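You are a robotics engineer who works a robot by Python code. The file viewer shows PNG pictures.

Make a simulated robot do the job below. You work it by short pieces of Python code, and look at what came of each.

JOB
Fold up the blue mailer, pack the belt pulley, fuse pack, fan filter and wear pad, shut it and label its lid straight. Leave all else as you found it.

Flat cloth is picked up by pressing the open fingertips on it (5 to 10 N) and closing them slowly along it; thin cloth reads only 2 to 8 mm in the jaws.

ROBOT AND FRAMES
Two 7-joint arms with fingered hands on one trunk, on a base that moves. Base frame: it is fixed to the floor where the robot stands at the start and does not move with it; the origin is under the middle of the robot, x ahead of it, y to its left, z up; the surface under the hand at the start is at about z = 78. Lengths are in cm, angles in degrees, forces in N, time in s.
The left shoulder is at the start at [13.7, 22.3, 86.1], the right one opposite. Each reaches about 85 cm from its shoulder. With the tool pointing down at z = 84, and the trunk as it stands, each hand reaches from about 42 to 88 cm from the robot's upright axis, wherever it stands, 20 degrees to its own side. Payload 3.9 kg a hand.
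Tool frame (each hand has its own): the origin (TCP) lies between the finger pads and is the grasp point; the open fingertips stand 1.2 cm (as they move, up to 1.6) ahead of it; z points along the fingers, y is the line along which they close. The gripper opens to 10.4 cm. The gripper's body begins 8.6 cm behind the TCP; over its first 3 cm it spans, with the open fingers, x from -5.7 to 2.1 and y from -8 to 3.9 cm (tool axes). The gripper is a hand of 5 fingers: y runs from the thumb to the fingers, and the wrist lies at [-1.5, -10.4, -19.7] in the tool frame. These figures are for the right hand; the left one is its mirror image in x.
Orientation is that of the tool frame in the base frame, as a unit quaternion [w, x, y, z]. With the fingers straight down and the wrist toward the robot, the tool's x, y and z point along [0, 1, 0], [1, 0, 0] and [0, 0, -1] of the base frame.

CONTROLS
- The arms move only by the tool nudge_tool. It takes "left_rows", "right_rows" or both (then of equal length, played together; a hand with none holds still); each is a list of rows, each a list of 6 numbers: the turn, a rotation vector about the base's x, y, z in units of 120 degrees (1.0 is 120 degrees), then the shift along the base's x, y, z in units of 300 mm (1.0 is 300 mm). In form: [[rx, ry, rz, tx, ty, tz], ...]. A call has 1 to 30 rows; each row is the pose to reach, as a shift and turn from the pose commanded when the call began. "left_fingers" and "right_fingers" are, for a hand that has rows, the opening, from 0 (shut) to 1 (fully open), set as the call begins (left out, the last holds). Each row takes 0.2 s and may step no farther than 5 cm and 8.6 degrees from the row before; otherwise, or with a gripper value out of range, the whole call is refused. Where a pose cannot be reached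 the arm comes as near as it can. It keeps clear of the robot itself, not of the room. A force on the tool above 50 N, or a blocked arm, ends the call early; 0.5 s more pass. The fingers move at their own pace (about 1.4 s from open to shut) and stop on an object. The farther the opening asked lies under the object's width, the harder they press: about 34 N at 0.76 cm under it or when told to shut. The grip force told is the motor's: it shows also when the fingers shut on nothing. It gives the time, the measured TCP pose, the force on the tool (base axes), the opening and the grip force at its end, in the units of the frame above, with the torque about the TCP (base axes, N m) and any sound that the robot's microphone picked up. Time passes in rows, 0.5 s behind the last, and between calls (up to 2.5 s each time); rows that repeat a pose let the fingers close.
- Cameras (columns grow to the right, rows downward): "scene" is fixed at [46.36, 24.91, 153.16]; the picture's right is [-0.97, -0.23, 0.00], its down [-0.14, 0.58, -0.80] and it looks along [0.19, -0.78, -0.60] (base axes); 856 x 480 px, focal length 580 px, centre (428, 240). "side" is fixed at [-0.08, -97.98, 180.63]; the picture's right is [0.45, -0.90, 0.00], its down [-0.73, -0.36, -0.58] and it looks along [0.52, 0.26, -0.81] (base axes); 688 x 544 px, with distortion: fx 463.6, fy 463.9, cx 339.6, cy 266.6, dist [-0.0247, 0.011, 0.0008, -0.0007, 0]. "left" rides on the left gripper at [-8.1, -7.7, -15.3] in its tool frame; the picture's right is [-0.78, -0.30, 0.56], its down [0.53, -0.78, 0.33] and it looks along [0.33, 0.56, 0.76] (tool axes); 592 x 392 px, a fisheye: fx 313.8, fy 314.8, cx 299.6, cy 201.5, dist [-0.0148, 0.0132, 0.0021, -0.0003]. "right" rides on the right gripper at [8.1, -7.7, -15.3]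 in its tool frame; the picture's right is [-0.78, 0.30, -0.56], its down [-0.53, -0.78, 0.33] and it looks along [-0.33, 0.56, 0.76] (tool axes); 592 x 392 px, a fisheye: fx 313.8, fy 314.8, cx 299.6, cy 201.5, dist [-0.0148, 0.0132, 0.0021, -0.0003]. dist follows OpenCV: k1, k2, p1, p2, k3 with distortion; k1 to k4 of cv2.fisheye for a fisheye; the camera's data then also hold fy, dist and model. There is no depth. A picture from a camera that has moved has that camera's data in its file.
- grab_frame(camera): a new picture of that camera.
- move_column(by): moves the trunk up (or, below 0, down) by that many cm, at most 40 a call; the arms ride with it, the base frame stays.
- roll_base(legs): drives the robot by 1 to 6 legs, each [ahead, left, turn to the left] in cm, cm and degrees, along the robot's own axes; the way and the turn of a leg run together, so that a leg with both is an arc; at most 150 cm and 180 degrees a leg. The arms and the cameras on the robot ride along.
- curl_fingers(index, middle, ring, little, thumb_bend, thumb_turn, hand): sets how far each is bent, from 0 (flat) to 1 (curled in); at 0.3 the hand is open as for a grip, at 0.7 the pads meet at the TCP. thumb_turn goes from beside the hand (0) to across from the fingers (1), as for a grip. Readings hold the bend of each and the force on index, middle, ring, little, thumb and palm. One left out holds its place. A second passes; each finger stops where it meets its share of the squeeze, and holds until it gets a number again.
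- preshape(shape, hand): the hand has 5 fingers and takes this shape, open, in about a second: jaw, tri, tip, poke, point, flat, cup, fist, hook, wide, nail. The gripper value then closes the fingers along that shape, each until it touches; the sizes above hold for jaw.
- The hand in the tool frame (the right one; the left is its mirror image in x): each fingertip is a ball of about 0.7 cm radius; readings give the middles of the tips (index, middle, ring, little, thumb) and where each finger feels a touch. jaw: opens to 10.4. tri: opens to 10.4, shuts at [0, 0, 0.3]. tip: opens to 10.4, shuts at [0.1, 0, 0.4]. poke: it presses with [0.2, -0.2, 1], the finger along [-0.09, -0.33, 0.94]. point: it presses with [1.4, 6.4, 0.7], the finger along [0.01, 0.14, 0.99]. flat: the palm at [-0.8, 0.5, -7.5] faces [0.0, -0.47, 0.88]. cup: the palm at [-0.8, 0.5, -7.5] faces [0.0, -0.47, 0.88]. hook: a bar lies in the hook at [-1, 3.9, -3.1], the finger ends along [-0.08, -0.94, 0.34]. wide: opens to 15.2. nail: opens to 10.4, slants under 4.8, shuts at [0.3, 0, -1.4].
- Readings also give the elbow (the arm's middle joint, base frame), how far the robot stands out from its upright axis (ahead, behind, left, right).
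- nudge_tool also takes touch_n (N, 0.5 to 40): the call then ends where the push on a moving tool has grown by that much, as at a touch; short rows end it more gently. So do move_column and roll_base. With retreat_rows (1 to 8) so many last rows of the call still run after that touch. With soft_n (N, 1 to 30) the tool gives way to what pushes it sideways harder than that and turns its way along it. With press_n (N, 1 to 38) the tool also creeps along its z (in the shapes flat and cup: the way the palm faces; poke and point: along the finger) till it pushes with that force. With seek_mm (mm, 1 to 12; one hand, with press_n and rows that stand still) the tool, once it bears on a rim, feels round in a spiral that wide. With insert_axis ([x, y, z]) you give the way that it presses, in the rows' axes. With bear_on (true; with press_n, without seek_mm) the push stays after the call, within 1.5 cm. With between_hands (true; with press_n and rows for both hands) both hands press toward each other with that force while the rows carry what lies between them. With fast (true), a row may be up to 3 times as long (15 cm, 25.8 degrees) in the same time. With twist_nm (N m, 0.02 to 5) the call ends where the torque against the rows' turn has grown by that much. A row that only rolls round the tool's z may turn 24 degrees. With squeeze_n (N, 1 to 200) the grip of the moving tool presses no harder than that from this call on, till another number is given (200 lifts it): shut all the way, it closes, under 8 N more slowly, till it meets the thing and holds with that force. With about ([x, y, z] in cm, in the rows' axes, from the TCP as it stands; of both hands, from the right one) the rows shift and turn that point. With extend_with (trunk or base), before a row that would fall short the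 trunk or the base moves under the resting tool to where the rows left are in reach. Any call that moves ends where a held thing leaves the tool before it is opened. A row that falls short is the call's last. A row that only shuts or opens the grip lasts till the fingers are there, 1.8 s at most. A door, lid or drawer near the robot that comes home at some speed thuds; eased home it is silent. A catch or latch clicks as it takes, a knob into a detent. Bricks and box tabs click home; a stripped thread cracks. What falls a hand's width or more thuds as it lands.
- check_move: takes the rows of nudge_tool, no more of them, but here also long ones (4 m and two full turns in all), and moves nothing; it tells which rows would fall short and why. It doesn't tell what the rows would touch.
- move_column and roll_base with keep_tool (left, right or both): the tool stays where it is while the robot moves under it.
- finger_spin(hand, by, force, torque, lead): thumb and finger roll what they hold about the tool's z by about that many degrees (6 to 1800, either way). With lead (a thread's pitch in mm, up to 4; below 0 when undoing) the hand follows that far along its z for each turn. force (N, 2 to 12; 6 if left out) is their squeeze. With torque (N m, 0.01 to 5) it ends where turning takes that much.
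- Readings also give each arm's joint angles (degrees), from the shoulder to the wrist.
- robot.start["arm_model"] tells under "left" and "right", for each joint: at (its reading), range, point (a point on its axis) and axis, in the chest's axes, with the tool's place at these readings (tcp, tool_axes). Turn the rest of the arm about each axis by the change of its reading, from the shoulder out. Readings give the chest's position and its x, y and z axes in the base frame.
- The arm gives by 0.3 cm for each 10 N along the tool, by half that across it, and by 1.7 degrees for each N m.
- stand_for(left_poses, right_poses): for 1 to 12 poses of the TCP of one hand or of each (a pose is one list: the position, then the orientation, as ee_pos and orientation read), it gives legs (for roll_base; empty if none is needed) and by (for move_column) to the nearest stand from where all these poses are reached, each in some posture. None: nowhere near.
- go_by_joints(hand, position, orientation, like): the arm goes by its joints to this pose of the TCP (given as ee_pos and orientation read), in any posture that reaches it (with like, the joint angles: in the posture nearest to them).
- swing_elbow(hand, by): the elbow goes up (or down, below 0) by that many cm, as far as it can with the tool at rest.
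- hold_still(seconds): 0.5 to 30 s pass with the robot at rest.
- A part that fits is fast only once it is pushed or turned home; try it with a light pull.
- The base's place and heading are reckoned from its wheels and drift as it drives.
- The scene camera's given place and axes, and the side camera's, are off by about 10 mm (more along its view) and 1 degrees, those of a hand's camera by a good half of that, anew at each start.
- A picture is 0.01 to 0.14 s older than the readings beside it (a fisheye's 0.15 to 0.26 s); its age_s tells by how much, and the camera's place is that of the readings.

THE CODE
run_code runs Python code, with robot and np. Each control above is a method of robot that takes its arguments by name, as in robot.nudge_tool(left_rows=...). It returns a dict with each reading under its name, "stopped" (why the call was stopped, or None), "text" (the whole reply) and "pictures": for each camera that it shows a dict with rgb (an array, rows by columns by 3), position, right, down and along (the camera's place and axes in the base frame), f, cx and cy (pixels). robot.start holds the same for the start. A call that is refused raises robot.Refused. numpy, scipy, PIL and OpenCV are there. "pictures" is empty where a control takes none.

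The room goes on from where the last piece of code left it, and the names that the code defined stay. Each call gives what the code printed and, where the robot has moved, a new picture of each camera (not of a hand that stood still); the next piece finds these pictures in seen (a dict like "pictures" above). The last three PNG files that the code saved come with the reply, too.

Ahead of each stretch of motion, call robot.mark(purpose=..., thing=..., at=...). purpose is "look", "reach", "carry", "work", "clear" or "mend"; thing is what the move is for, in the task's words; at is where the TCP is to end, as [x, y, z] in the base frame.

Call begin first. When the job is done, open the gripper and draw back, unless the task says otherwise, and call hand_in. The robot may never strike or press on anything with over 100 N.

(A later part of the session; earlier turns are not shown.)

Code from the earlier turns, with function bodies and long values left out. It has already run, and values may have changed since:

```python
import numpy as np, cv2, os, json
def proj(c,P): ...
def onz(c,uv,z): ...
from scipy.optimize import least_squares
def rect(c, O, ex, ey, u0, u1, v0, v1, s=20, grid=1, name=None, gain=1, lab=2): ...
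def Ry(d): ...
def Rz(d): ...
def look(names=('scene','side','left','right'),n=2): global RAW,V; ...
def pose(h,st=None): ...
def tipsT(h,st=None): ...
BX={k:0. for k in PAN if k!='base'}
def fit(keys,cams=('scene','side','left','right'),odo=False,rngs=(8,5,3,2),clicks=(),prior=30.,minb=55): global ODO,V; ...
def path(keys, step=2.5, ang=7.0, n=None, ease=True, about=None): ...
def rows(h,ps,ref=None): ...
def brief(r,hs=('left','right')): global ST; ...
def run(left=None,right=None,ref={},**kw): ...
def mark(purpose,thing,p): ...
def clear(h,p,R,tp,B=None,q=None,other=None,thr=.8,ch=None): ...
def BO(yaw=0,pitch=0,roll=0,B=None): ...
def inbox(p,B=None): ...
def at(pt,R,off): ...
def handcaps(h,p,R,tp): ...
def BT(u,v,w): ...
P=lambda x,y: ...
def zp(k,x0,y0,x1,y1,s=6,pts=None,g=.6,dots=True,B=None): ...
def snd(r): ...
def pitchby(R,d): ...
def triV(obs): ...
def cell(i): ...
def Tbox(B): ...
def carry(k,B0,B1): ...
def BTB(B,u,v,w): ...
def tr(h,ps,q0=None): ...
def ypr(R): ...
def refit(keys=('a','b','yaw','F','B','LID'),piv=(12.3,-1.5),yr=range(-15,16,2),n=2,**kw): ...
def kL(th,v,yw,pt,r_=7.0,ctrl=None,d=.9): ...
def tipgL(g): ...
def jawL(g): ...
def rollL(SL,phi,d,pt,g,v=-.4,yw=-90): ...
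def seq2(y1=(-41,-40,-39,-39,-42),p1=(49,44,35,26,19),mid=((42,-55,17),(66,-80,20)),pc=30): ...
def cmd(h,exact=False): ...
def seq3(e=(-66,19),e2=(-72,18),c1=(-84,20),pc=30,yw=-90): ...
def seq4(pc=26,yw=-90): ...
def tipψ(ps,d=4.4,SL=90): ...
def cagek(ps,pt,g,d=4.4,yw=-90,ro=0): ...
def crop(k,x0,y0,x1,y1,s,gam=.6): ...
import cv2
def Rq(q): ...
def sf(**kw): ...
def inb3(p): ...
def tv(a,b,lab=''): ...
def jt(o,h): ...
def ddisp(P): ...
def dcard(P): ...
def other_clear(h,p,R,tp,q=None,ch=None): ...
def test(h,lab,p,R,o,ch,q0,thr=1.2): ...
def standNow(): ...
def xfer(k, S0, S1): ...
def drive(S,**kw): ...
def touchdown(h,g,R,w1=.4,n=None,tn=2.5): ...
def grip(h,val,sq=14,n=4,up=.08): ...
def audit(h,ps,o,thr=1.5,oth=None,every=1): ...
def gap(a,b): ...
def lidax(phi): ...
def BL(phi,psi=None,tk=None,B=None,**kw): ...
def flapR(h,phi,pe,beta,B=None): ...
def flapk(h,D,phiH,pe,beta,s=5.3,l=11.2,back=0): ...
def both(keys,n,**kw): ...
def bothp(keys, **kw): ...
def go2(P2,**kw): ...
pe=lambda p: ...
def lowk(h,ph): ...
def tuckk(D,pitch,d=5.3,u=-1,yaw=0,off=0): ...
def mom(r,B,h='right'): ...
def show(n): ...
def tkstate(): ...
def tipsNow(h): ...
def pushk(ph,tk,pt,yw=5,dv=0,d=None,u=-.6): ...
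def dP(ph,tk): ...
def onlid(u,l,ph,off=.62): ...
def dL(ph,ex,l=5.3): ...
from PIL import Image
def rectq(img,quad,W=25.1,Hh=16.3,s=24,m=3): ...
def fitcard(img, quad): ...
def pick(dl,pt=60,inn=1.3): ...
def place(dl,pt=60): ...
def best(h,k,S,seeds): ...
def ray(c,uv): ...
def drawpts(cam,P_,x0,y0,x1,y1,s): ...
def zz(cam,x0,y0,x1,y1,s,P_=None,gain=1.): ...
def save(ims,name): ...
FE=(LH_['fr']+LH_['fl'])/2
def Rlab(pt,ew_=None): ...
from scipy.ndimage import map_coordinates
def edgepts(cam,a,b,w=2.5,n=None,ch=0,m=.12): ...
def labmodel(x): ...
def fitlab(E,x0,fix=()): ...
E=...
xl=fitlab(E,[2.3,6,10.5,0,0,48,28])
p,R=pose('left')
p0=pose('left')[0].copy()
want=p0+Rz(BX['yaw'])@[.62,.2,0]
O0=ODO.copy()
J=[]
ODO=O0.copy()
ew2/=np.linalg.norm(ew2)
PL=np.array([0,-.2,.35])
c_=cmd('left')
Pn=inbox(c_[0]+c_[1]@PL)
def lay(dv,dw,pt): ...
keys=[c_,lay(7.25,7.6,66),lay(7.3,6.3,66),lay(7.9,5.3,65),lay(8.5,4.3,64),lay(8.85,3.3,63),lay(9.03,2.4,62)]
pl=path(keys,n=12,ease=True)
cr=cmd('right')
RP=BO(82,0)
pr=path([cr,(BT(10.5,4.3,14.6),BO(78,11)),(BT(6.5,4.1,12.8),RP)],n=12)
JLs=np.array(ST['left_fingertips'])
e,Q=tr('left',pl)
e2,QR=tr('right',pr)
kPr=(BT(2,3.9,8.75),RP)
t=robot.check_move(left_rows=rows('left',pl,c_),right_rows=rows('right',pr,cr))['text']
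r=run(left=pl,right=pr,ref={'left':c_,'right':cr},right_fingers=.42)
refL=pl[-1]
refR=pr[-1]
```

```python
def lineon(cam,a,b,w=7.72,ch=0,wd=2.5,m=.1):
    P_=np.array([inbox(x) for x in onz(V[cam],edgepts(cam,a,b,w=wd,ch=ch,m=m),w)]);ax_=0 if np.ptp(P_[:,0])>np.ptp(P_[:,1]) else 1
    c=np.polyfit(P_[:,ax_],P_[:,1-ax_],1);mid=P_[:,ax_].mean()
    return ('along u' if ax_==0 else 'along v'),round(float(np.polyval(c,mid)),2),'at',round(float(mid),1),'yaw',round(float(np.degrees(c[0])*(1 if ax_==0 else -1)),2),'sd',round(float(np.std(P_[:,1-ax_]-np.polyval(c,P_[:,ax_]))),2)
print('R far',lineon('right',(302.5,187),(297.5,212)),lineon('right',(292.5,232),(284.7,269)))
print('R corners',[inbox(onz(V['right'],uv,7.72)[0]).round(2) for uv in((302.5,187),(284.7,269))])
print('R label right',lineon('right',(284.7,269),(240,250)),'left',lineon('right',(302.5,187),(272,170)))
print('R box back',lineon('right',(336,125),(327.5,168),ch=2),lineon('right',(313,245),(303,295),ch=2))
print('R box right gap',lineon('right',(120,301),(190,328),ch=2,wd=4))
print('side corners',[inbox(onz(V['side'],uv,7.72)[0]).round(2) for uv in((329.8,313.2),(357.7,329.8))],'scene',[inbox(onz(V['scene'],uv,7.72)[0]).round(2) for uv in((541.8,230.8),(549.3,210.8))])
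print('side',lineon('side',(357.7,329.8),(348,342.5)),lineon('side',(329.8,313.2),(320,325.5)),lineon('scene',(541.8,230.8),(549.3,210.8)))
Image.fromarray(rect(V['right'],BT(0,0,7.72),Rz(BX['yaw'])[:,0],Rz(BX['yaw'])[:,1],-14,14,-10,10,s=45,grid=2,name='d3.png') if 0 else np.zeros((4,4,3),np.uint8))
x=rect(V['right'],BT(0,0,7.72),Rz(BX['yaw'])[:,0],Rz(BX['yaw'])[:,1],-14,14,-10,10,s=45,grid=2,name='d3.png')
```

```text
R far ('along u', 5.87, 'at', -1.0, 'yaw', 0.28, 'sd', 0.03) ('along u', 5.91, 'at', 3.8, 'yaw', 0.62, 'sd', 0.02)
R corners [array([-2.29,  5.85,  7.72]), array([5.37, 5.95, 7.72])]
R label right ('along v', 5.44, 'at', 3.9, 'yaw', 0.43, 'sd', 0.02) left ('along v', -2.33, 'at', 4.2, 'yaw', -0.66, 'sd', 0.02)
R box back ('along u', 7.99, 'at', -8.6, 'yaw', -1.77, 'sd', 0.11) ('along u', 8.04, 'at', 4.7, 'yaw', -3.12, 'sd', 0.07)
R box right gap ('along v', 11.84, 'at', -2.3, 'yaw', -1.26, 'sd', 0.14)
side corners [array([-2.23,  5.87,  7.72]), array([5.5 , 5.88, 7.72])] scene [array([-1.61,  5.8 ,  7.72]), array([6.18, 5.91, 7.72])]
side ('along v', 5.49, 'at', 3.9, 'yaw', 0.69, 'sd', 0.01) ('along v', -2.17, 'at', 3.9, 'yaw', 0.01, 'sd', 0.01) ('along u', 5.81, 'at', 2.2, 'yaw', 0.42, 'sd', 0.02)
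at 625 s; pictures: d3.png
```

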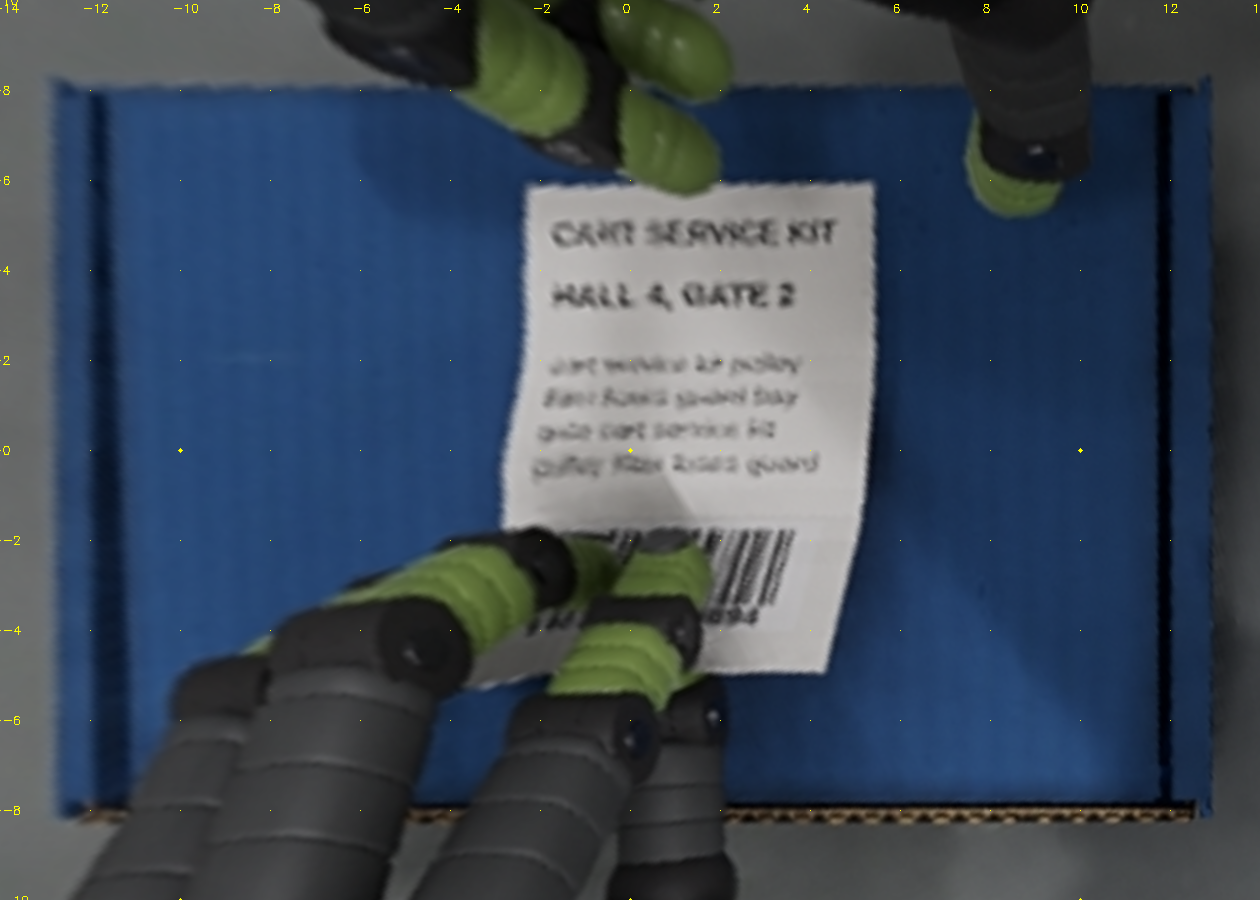

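```python
RP=BO(85,0);uL=1.62
pr=path([refR,(BT(3.4,4.0,10.9),BO(84,0)),(BT(uL+.1,3.9,9.5),RP),(BT(uL,3.9,8.85),RP)],n=6,ease=False)+[(BT(uL,3.9,8.6),RP),(BT(uL,3.9,8.42),RP)]
t=robot.check_move(right_rows=rows('right',pr,refR))['text'];print(t[:100])
if t.startswith('every'):
    mark('work','label',pr[-1][0])
    r=run(right=pr,ref={'right':refR},touch_n=16);snd(r);print(inbox(tipsT('right')).round(2),r.get('right_touch'));refR=pr[-1] if not r['stopped'] else cmd('right')
    look(n=3);x=rect(V['right'],BT(0,0,7.72),Rz(BX['yaw'])[:,0],Rz(BX['yaw'])[:,1],-14,14,-10,10,s=45,grid=2,name='d3.png')
```

```text
every row is in reach
right fingertips at the last pose, as now bent (base frame): [[43.4, -72.7, 86
t 628.9 stopped: None | ["right joints allow a turn about the tool's z of: [170.0, -30.0]"]
right p [-10.53  24.93   9.2 ] y [-0.98 -0.19  0.  ] z [-0.  0. -1.] F [ 2.06 -1.51 13.2 ] open 4.41 ff [0.5, 3.8, 0.0, 0.1, 8.1, 0.0] q [ 85.  13. -89.  57. 112. -59. -52.] elb [24. 11. 32.]
[]
[[-1.39  3.63  8.88]
 [-1.06  5.22  8.83]
 [-1.08  6.97  9.36]
 [-1.28  8.4  10.42]
 [ 4.61  3.46  8.89]] [[1.0, 3.02, 1.2], [-1.35, 2.64, 1.11], None, None, [0.47, -3.45, 1.21]]
at 629 s; pictures: scene, right, side, d3.png
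```

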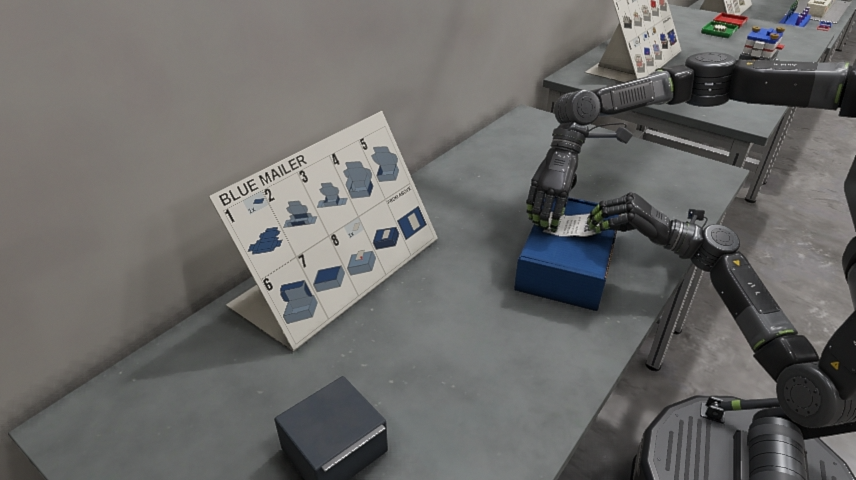

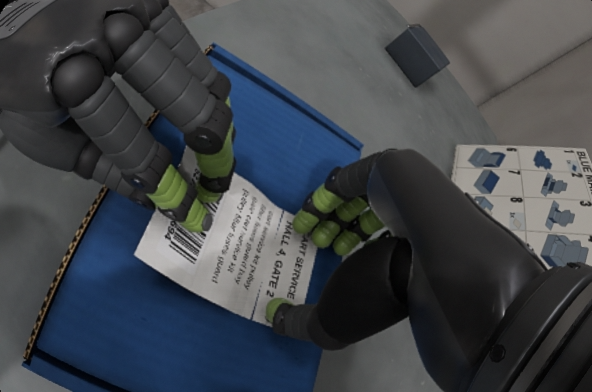

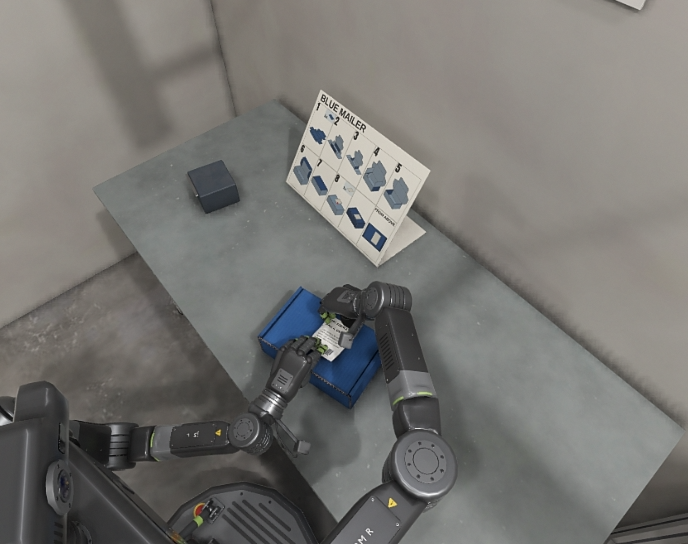

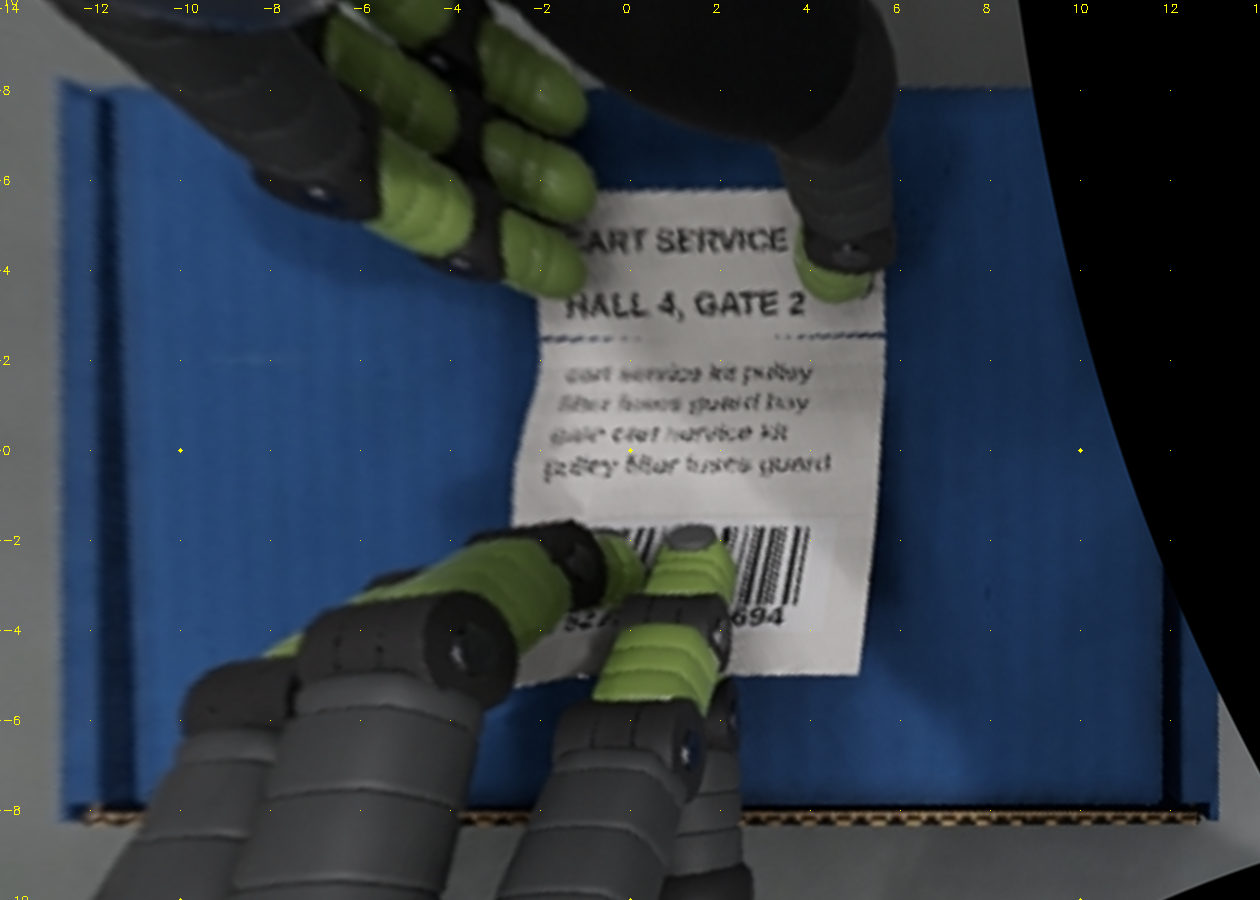

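```python
Rb_=Rz(BX['yaw']);c_=refL
pl=[(c_[0]+Rb_@np.array(d),c_[1]) for d in[(0,0,.15),(0,-.15,.3),(0,-.8,.4),(0,-1.9,.5),(0,-3.3,.6),(-.1,-4.9,.8),(-.3,-6.2,1.0),(-.5,-6.9,1.2)]]
e,Q=tr('left',pl)
for k,q in list(zip(pl,Q))[1::2]: print(inbox(k[0]).round(1),q.round(),clear('left',*k,jt(1.5,'left'),BX,q,None,1.5))
t=robot.check_move(left_rows=rows('left',pl,c_))['text'];print(t[:100])
if t.startswith('every'):
    mark('clear','label',pl[-1][0])
    r=run(left=pl,ref={'left':c_},left_fingers=.14);snd(r);print(r['right_finger forces']);refL=pl[-1]
    look(n=3);x=rect(V['right'],BT(0,0,7.72),Rz(BX['yaw'])[:,0],Rz(BX['yaw'])[:,1],-14,14,-10,10,s=45,grid=2,name='d3.png')
    save([zz('scene',530,185,625,265,10),zz('left',240,190,450,340,4,None,1.3)],'d2.png')
```

```text
[ 2.1 -3.7 10.8] [ 13.   9. -51. 107. -77. -56.  77.] {'th/F': 1.1, 'th/LID': 0.7, 'th/TK': 1.2}
[ 2.1 -5.4 11. ] [ 11.   9. -52. 110. -78. -58.  76.] {'th/F': 1.2, 'th/LID': 0.9, 'th/TK': 1.1}
[ 2.  -8.4 11.3] [  8.  11. -55. 114. -80. -60.  75.] {'th/F': 1.4}
[  1.6 -10.4  11.7] [  6.  12. -56. 117. -81. -61.  74.] {}
every row is in reach
left fingertips at the last pose, as now bent (base frame): [[29.5, -74.4, 90.
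t 631.8 stopped: None | ["left joints allow a turn about the tool's z of: [290.0, -30.0]"]
left p [-6.57 11.01 11.75] y [-0.15  0.44  0.88] z [-0.26  0.85 -0.47] F [ 0.43  0.51 -0.7 ] open 1.3 ff [0.0, 0.0, 0.0, 0.0, 0.0, 0.0] q [  4.  11. -55. 118. -82. -60.  74.] elb [-21. -32.   4.]
[]
[0.0, 3.7, 0.0, 0.1, 7.6, 0.0]
at 632 s; pictures: scene, left, side, d3.png, d2.png
```

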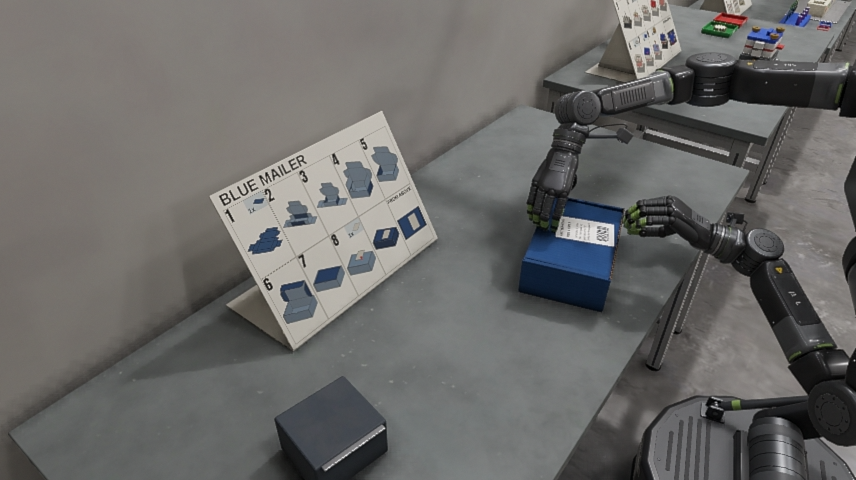

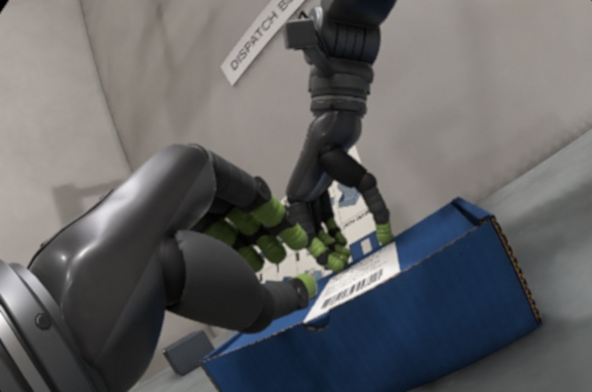

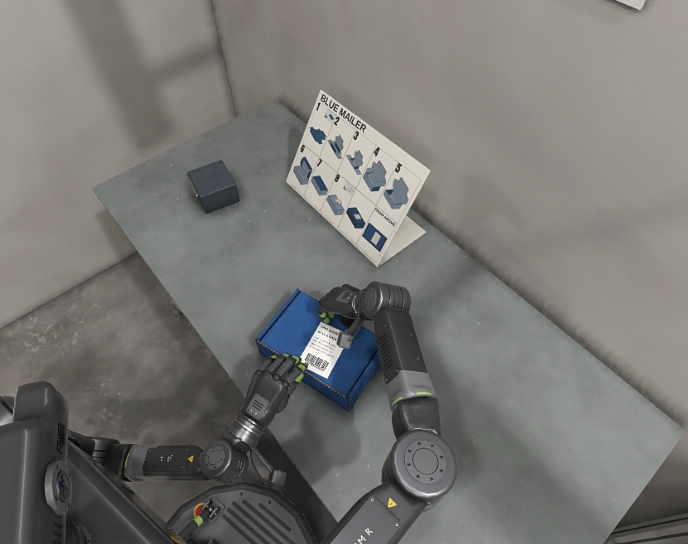

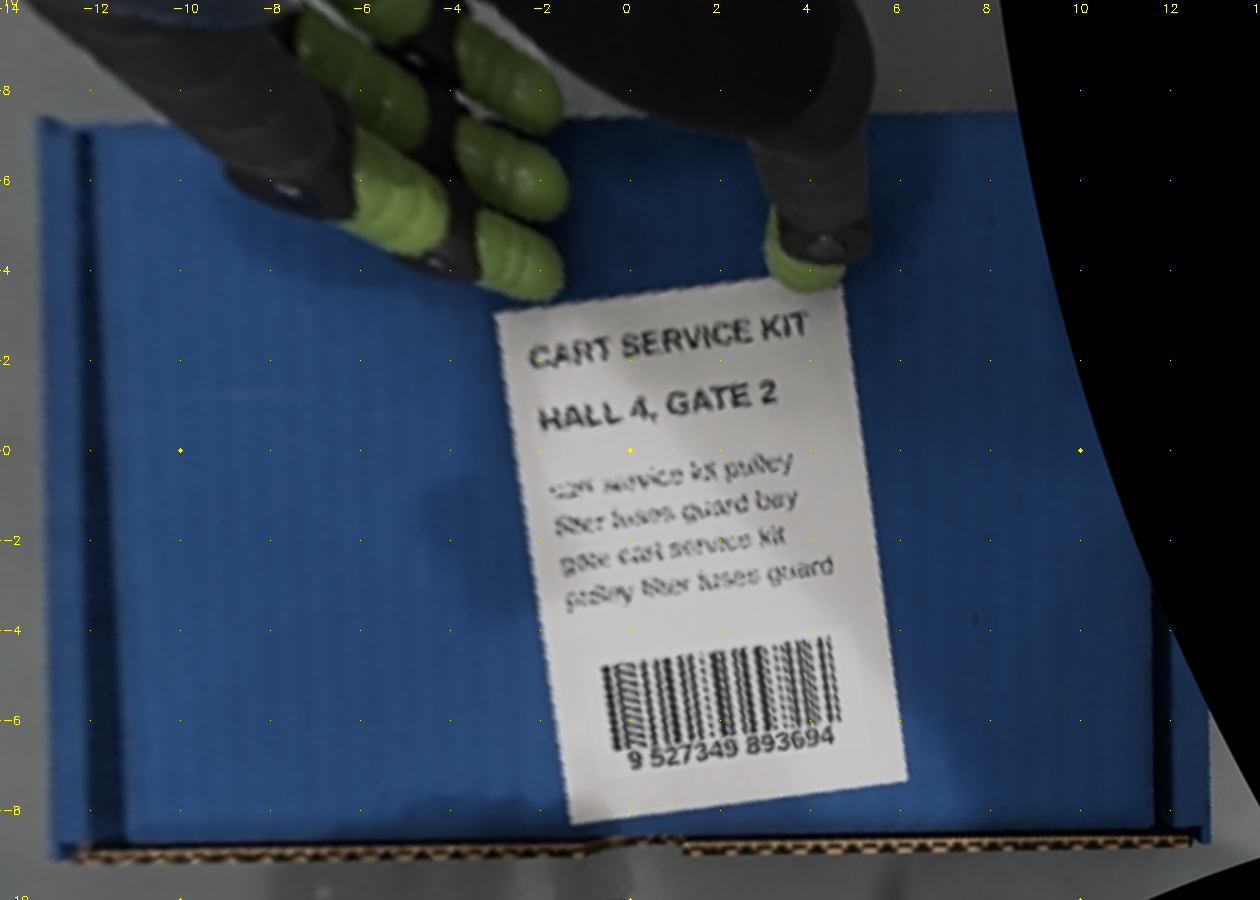

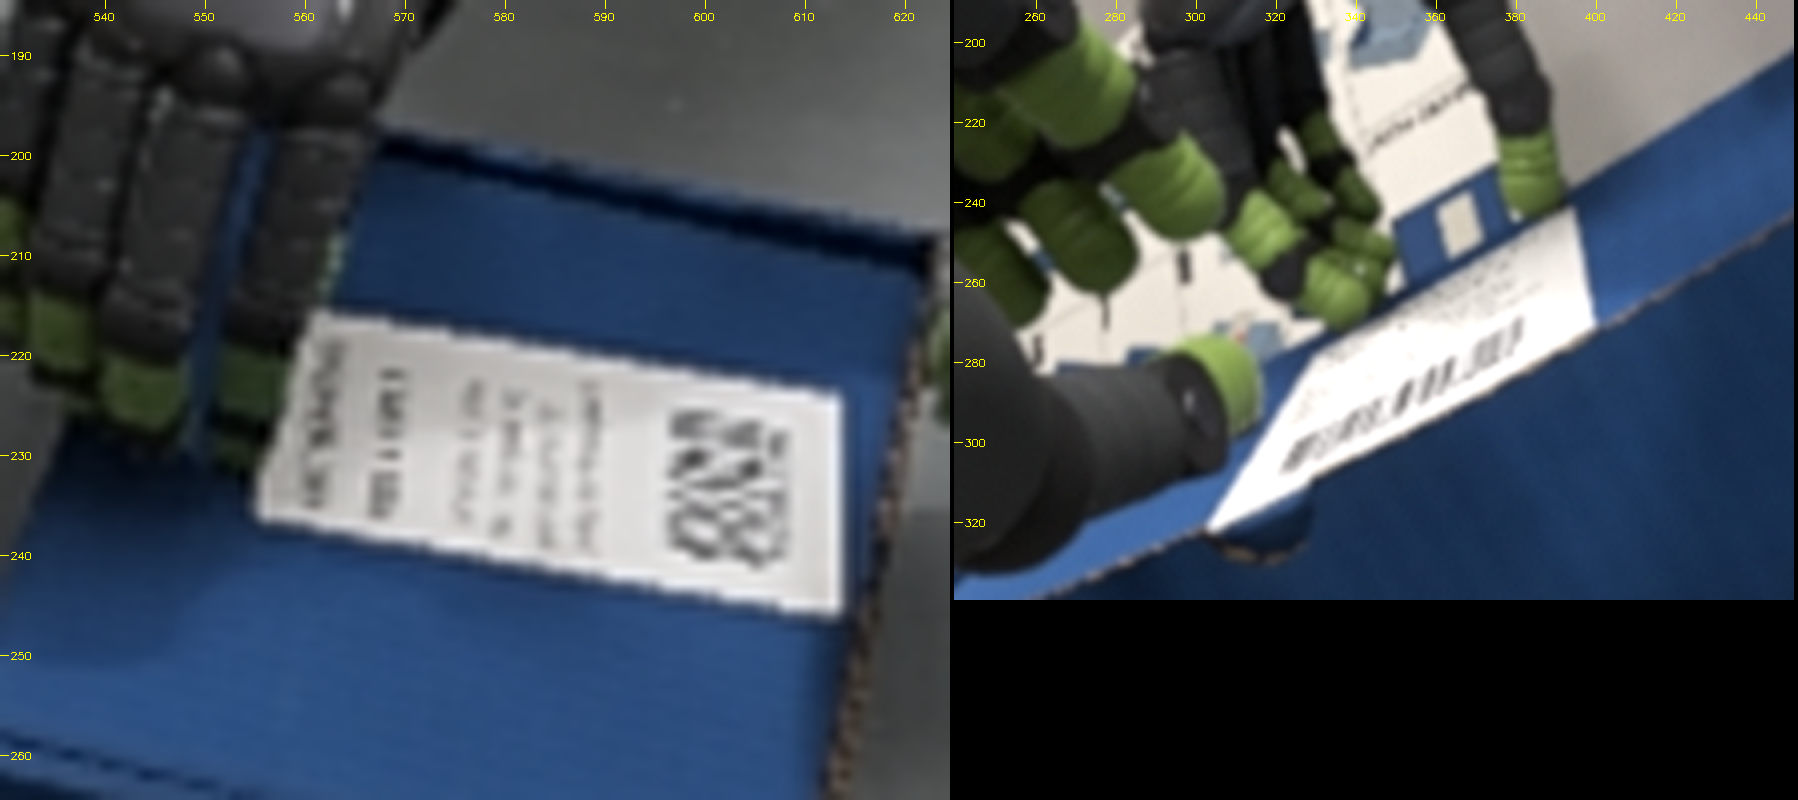

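```python
r=robot.hold_still(seconds=.5);brief(r);print(r['right_touch'],r['right_fingertips'])
look(n=5);fit(['a','b','yaw'],('scene','side'),rngs=(8,5,3,2))
x=rect(V['right'],BT(0,0,7.75),Rz(BX['yaw'])[:,0],Rz(BX['yaw'])[:,1],-14,14,-10,10,s=45,grid=2,name='d3.png')
save([zz('right',225,270,330,350,9,None,1.5),zz('left',310,200,410,290,9,None,1.1)],'d2.png')
p,R=pose('right');print([None if t is None else inbox(p+R@np.array(t)).round(2) for t in r['right_touch']])
```

```text
t 632.3 stopped: None | []
left p [-6.57 11.01 11.76] y [-0.15  0.44  0.88] z [-0.26  0.85 -0.47] F [-0.41  0.7   0.5 ] open 1.3 ff [0.0, 0.0, 0.1, 0.1, 0.1, 0.0] q [  4.  11. -55. 118. -82. -60.  74.] elb [-21. -32.   4.]
right p [-10.88  24.87   9.22] y [-0.98 -0.19  0.01] z [-0.01  0.   -1.  ] F [-2.45 -0.62 11.2 ] open 4.36 ff [0.0, 1.2, 0.0, 0.0, 10.2, 0.0] q [ 85.  13. -89.  57. 112. -59. -51.] elb [24. 11. 32.]
[None, [-1.36, 2.81, 1.23], None, None, [0.24, -3.23, 1.18]] [[0.56, 2.89, 0.33], [-1.09, 2.95, 0.37], [-2.79, 2.88, -0.15], [-4.2, 3.21, -1.21], [-0.12, -2.93, 0.25]]
{'a': (-10.66, 0.0), 'b': (19.94, 0.0), 'yaw': (16.45, 0.1)} ODO [-0.45 -0.1  -0.3 ] {'scene': 165, 'side': 167} med 0.45
[None, array([-1.5 ,  6.41,  8.01]), None, None, array([4.36, 4.24, 8.02])]
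at 632 s; pictures: scene, side, d3.png, d2.png
```

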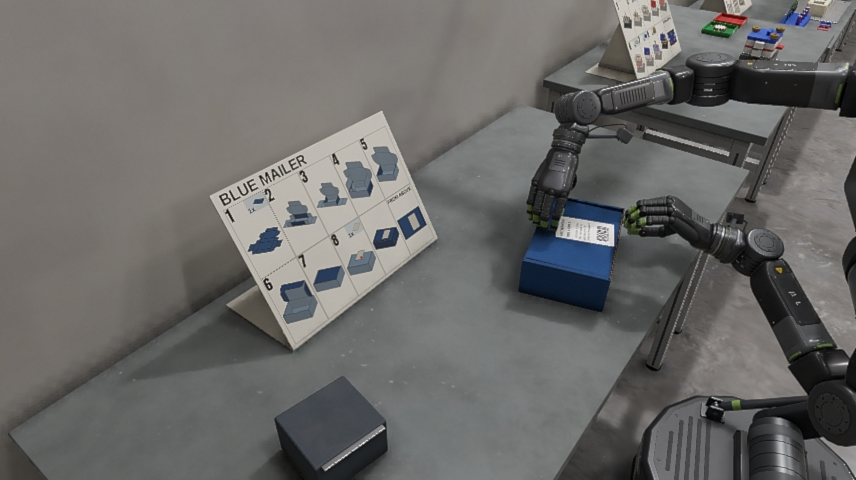

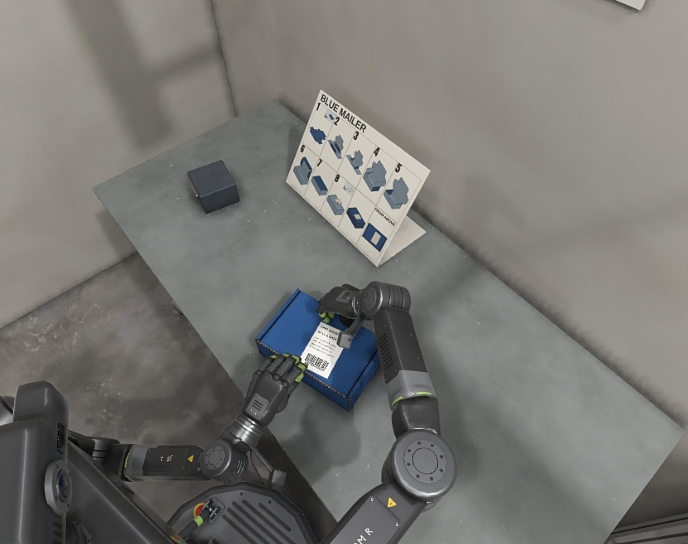

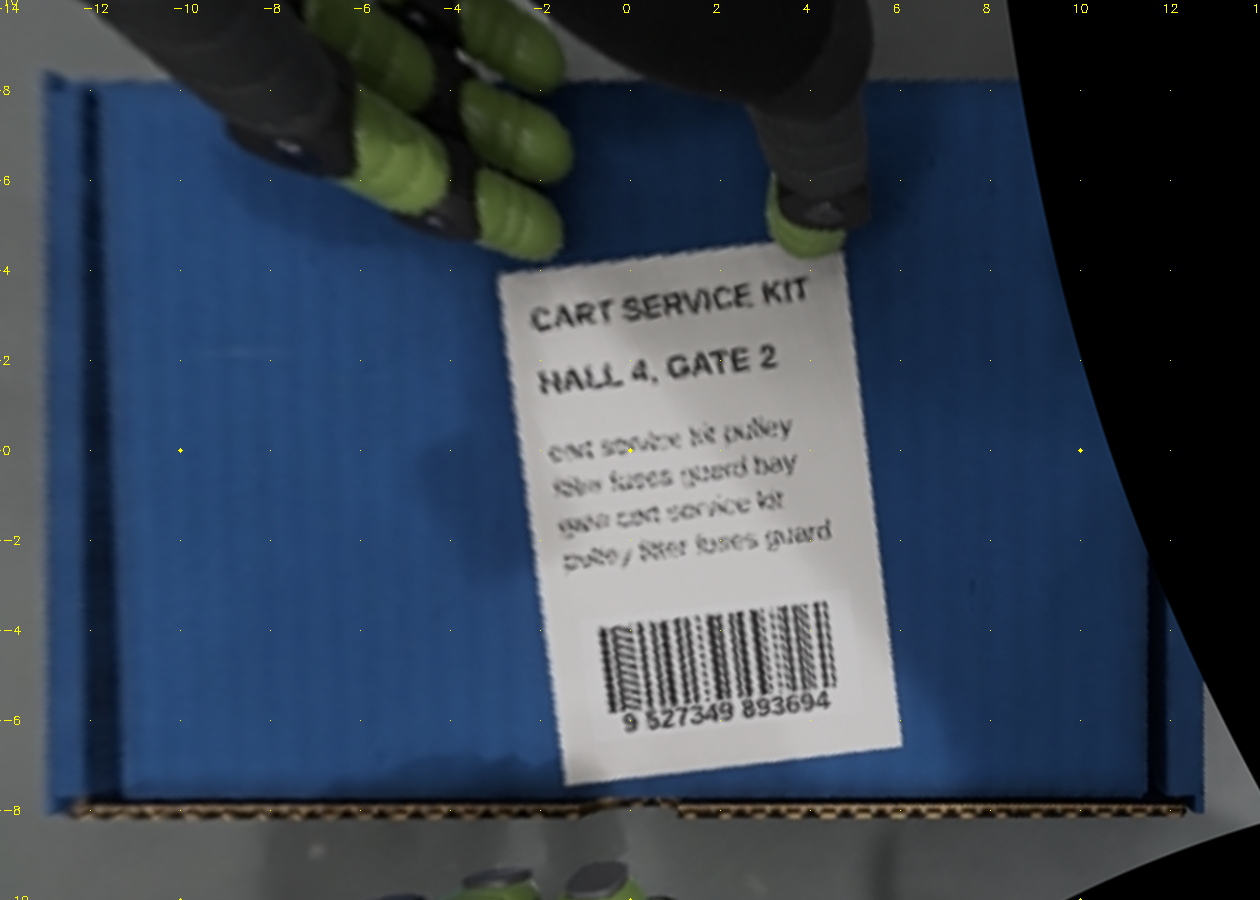

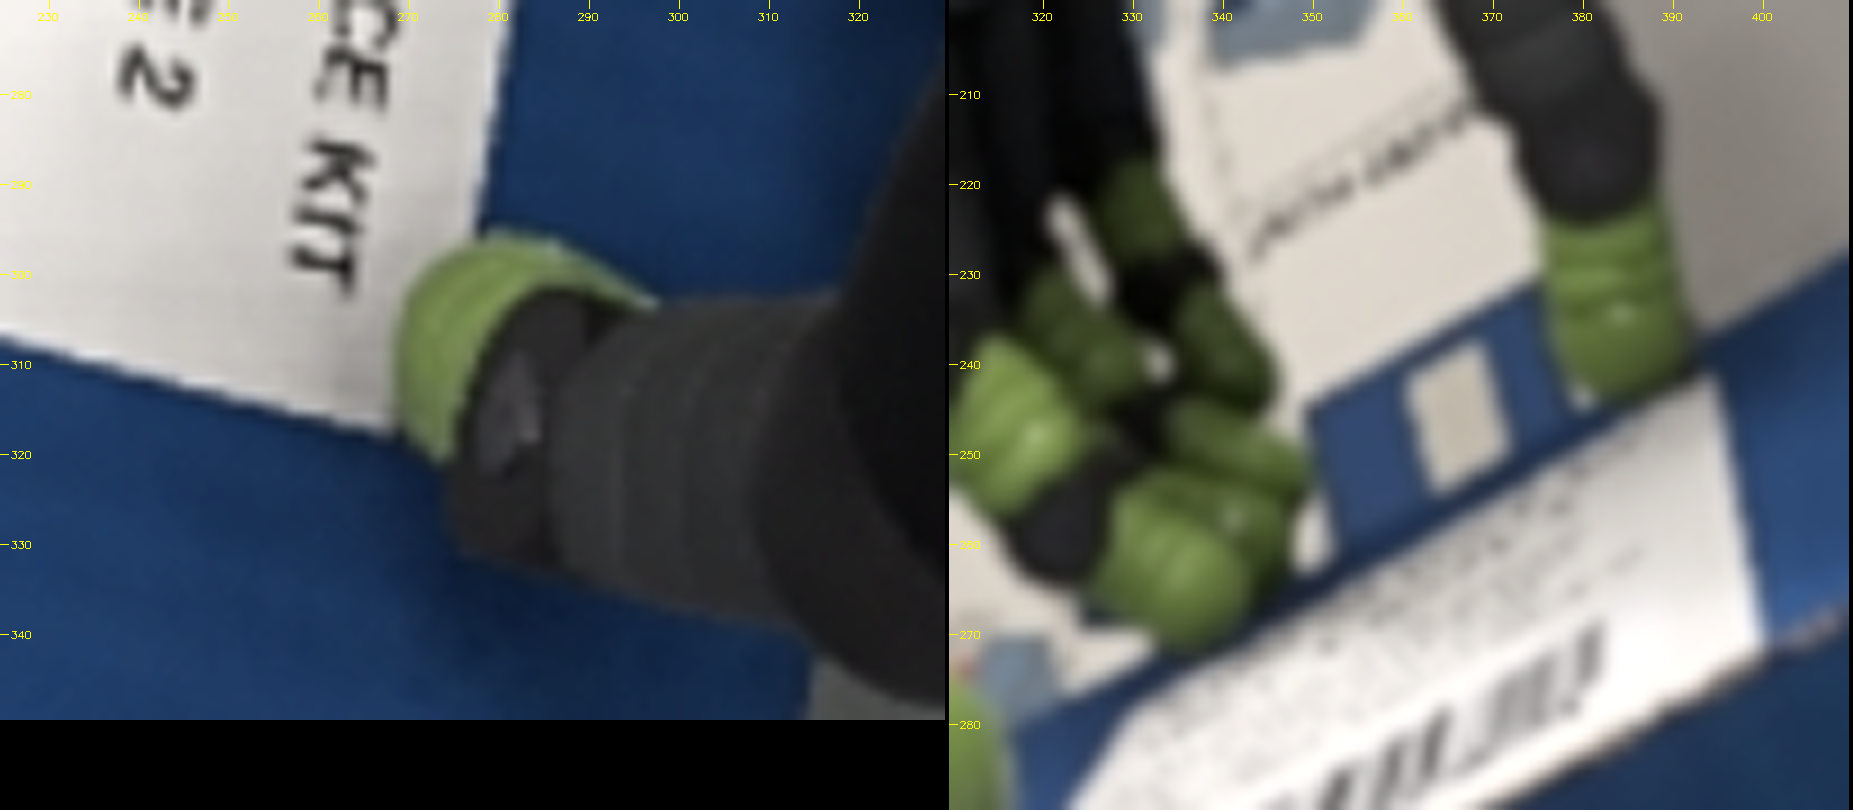

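```python
def labpose(cam='right',seed=None,w=7.75,show=True):
    # corners of the white patch on the lid plane, from a rectified picture
    s=40;u=np.arange(-5,9,1/s);v=np.arange(9,-9,-1/s);U,Vv=np.meshgrid(u,v);P_=(Rz(BX['yaw'])@np.stack([U.ravel(),Vv.ravel(),np.full(U.size,w)])).T+[BX['a'],BX['b'],0]
    uv=proj(V[cam],P_).astype(np.float32);im=cv2.remap(V[cam]['rgb'].astype(np.float32),uv[:,0].reshape(U.shape),uv[:,1].reshape(U.shape),cv2.INTER_CUBIC)
    return im,u,v
def labfit(cam,c0,w=7.75,use='frln'):
    # c0: centre u, v, yaw guess; fits the four edges where a white-to-blue step is seen
    x=np.array(c0,float);g=V[cam]['rgb'].astype(float);Wd,Ln=3.83,5.75
    for wd in(.7,.35):
        Q=Rz(x[2])[:2,:2];A=[];b=[];nn_=[]
        for nm,n,t,h,l in(('f',(0,1),(1,0),Ln,Wd),('n',(0,-1),(1,0),Ln,Wd),('r',(1,0),(0,1),Wd,Ln),('l',(-1,0),(0,1),Wd,Ln)):
            if nm not in use: continue
            n=np.array(n);t=np.array(t);k=0
            for a in np.linspace(-l+.4,l-.4,24):
                ss=np.linspace(-wd,wd,41);p2=x[:2]+((n*h+t*a)[None]+ss[:,None]*n)@Q.T;uv=proj(V[cam],np.array([BT(*q,w) for q in p2]))
                pr_=[map_coordinates(g[...,c],[uv[:,1],uv[:,0]],order=1,mode='nearest') for c in(0,1,2)];r_,g_,b_=pr_
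                if r_[0]<90 or abs(r_[0]-b_[0])>25 or b_[-1]<1.5*r_[-1] or r_[0]-r_[-1]<60: continue
                mid=(r_[:6].max()+r_[-1])/2;i=np.where(r_>mid)[0][-1]
                if i>=40: continue
                d=ss[i]+(ss[1]-ss[0])*(r_[i]-mid)/(r_[i]-r_[i+1]);pt=n*h+t*a;N=Q@n
                A.append([N[0],N[1],np.radians(n@[-pt[1],pt[0]]),1]);b.append(d);k+=1
            nn_.append((nm,k))
        A=np.array(A);b=np.array(b);s=least_squares(lambda z:np.r_[A@z-b,z[3]*.3],np.zeros(4),loss='soft_l1',f_scale=.03);x+=s.x[:3]
    print(cam,'label centre',x[:2].round(2),'yaw',x[2].round(2),'grow',s.x[3].round(2),nn_,'rms',np.std(A@s.x-b).round(3));return x
for cam in('right','side','scene'): xx=labfit(cam,(1.7,-1.35,7))
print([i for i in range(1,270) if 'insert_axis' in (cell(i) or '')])
```

```text
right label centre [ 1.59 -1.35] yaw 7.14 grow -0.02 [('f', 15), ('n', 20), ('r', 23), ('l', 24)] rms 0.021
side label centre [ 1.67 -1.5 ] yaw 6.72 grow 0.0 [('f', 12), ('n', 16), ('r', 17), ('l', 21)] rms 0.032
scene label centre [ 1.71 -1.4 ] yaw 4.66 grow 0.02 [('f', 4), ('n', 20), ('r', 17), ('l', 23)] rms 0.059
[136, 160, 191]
at 632 s; pictures: none, as the robot has not moved
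```

```python
LX=np.array([1.63,-1.42,7.0])
def onlab(x,a,b): return x[:2]+Rz(x[2])[:2,:2]@[a,b]
RH=BO(45,0);cr=refR
pr=path([cr,(cr[0]+[0,0,1.5],cr[1]),(BT(4.5,3.6,11),BO(70,0)),(BT(8.3,1.9,10.3),BO(48,0)),(BT(9.0,1.6,9.45),RH)],n=9)+[(BT(9.0,1.6,9.1),RH),(BT(9.0,1.6,8.92),RH)]
JO=jt(6.5,'left');PM2=(JO[0]+JO[1])/2;RD0=BO(3.5,50);kD=at(BT(*onlab(LX,0,-4.75),9.0),RD0,PM2);cl=refL
pl=[cl]+path([cl,((cl[0]+kD[0])/2+Rz(BX['yaw'])@[0,-.7,0],BO(3,55)),kD],n=10)
e,Q=tr('left',pl);e2,QR=tr('right',pr);TR_=np.array(ST['right_fingertips'])
for i in range(1,11,1): print(i,inbox(pl[i][0]).round(1),Q[i].round(),clear('left',*pl[i],jt(min(6.5,1.3+1.2*i),'left'),BX,Q[i],handcaps('right',*pr[i],TR_),1.2))
print(inbox(pr[-1][0]+TR_@RH.T).round(1),QR[-1].round())
t=robot.check_move(left_rows=rows('left',pl,cl),right_rows=rows('right',pr,cr))['text'];print(t[:100])
```

```text
1 [ 1.4 -9.7 11.3] [  4.  11. -55. 117. -81. -61.  73.] {}
2 [ 1.6 -9.8 10.7] [  4.  10. -55. 117. -80. -61.  72.] {}
3 [ 1.8 -9.9 10.1] [  4.   9. -55. 117. -79. -62.  71.] {}
4 [ 1.9 -9.9  9.5] [  4.   9. -55. 116. -78. -63.  70.] {}
5 [  2.  -10.    8.9] [  4.   8. -55. 116. -77. -63.  69.] {}
6 [ 2.1 -9.9  8.3] [  4.   8. -55. 115. -76. -64.  69.] {}
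7 [ 2.3 -9.7  7.7] [  4.   7. -55. 114. -75. -64.  69.] {}
8 [ 2.4 -9.5  7.1] [  5.   7. -55. 114. -74. -64.  69.] {}
9 [ 2.6 -9.1  6.5] [  5.   7. -54. 113. -73. -64.  68.] {'f0/LID': 0.9, 'f1/LID': 0.9}
10 [ 2.6 -8.9  6.2] [  5.   7. -54. 112. -72. -65.  68.] {'f0/LID': 0.6, 'f2/LID': 0.9, 'f1/LID': 0.6}
[[ 6.6  3.2  8.6]
 [ 7.7  4.5  8.6]
 [ 8.9  5.6  9.1]
 [ 9.7  6.8 10.1]
 [11.2 -0.4  8.7]] [ 83.  33. -89.  91.  73. -49.  15.]
every row is in reach
left fingertips at the last pose, as now bent (base frame): [[30.8, -75.8, 85.
at 632 s; pictures: scene, side
```

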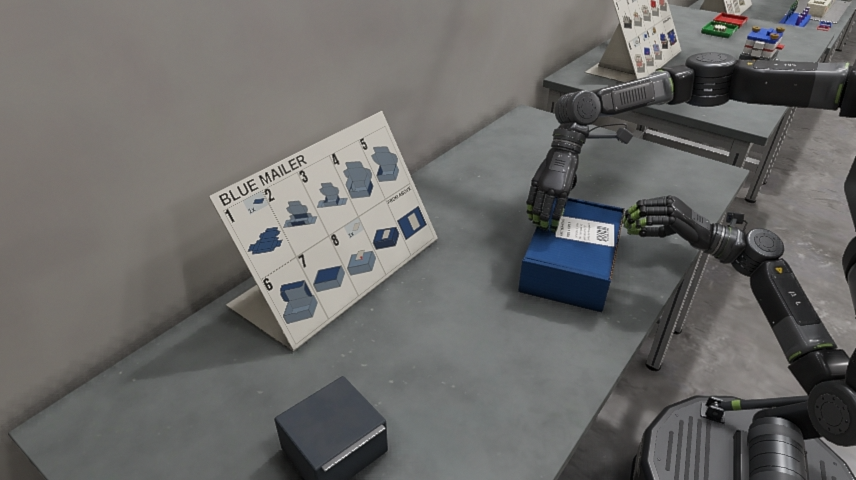

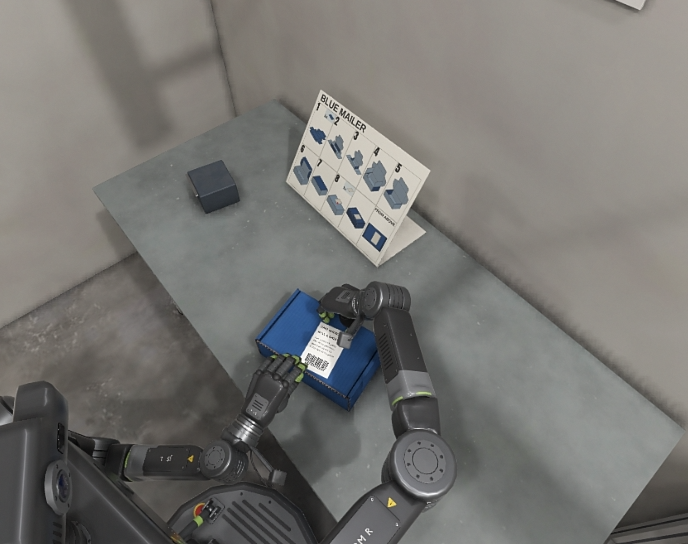

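```python
mark('mend','label',kD[0])
r=run(left=pl,right=pr,ref={'left':cl,'right':cr},left_fingers=.625,squeeze_n=200);snd(r);refL=pl[-1];refR=pr[-1]
print(r['left_fingertips'],inbox(tipsT('left')).round(2))
look(n=4);fit(['a','b','yaw'],('scene','side'),rngs=(5,3,2))
for cam in('right','side'): xx=labfit(cam,LX)
x=rect(V['right'],BT(0,0,7.75),Rz(BX['yaw'])[:,0],Rz(BX['yaw'])[:,1],-14,14,-10,10,s=45,grid=2,name='d3.png')
save([zz('left',220,150,420,300,5,None,1.2),zz('scene',570,200,640,260,10)],'d2.png')
```

```text
t 635.7 stopped: None | ["left joints allow a turn about the tool's z of: [330.0, -20.0]", "right joints allow a turn about the tool's z of: [170.0, -100.0]"]
left p [-5.59 12.    6.32] y [-0.22  0.6   0.77] z [-0.26  0.72 -0.64] F [-0.03  0.32  0.  ] open 6.74 ff [0.0, 0.1, 0.0, 0.0, 0.0, 0.0] q [  3.   6. -52. 113. -73. -62.  68.] elb [-18. -32.   3.]
right p [-2.42 24.12  9.04] y [-0.88  0.48  0.01] z [-0.01  0.   -1.  ] F [0.42 1.05 3.  ] open 4.48 ff [1.0, 1.7, 0.0, 0.0, 0.0, 0.1] q [  94.   32. -104.   92.   78.  -40.   20.] elb [35. 10. 36.]
[]
[[-0.65, 3.91, 0.46], [1.18, 4.0, 0.34], [2.66, 3.96, 0.0], [4.32, 4.19, -1.17], [0.05, -4.16, 0.31]] [[  3.1   -6.16   9.03]
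 [  1.27  -6.3    9.17]
 [ -0.19  -6.66   9.35]
 [ -1.81  -7.51  10.28]
 [  2.71 -11.48   2.93]]
{'a': (-10.72, 0.1), 'b': (19.96, 0.0), 'yaw': (16.13, 0.2)} ODO [-0.45 -0.1  -0.3 ] {'scene': 214, 'side': 158} med 0.49
right label centre [ 1.63 -1.56] yaw 7.2 grow -0.0 [('f', 24), ('n', 8), ('r', 24), ('l', 19)] rms 0.039
side label centre [ 1.73 -1.51] yaw 7.2 grow 0.0 [('f', 23), ('n', 9), ('r', 15), ('l', 20)] rms 0.037
at 636 s; pictures: scene, right, left, side, d3.png, d2.png
```

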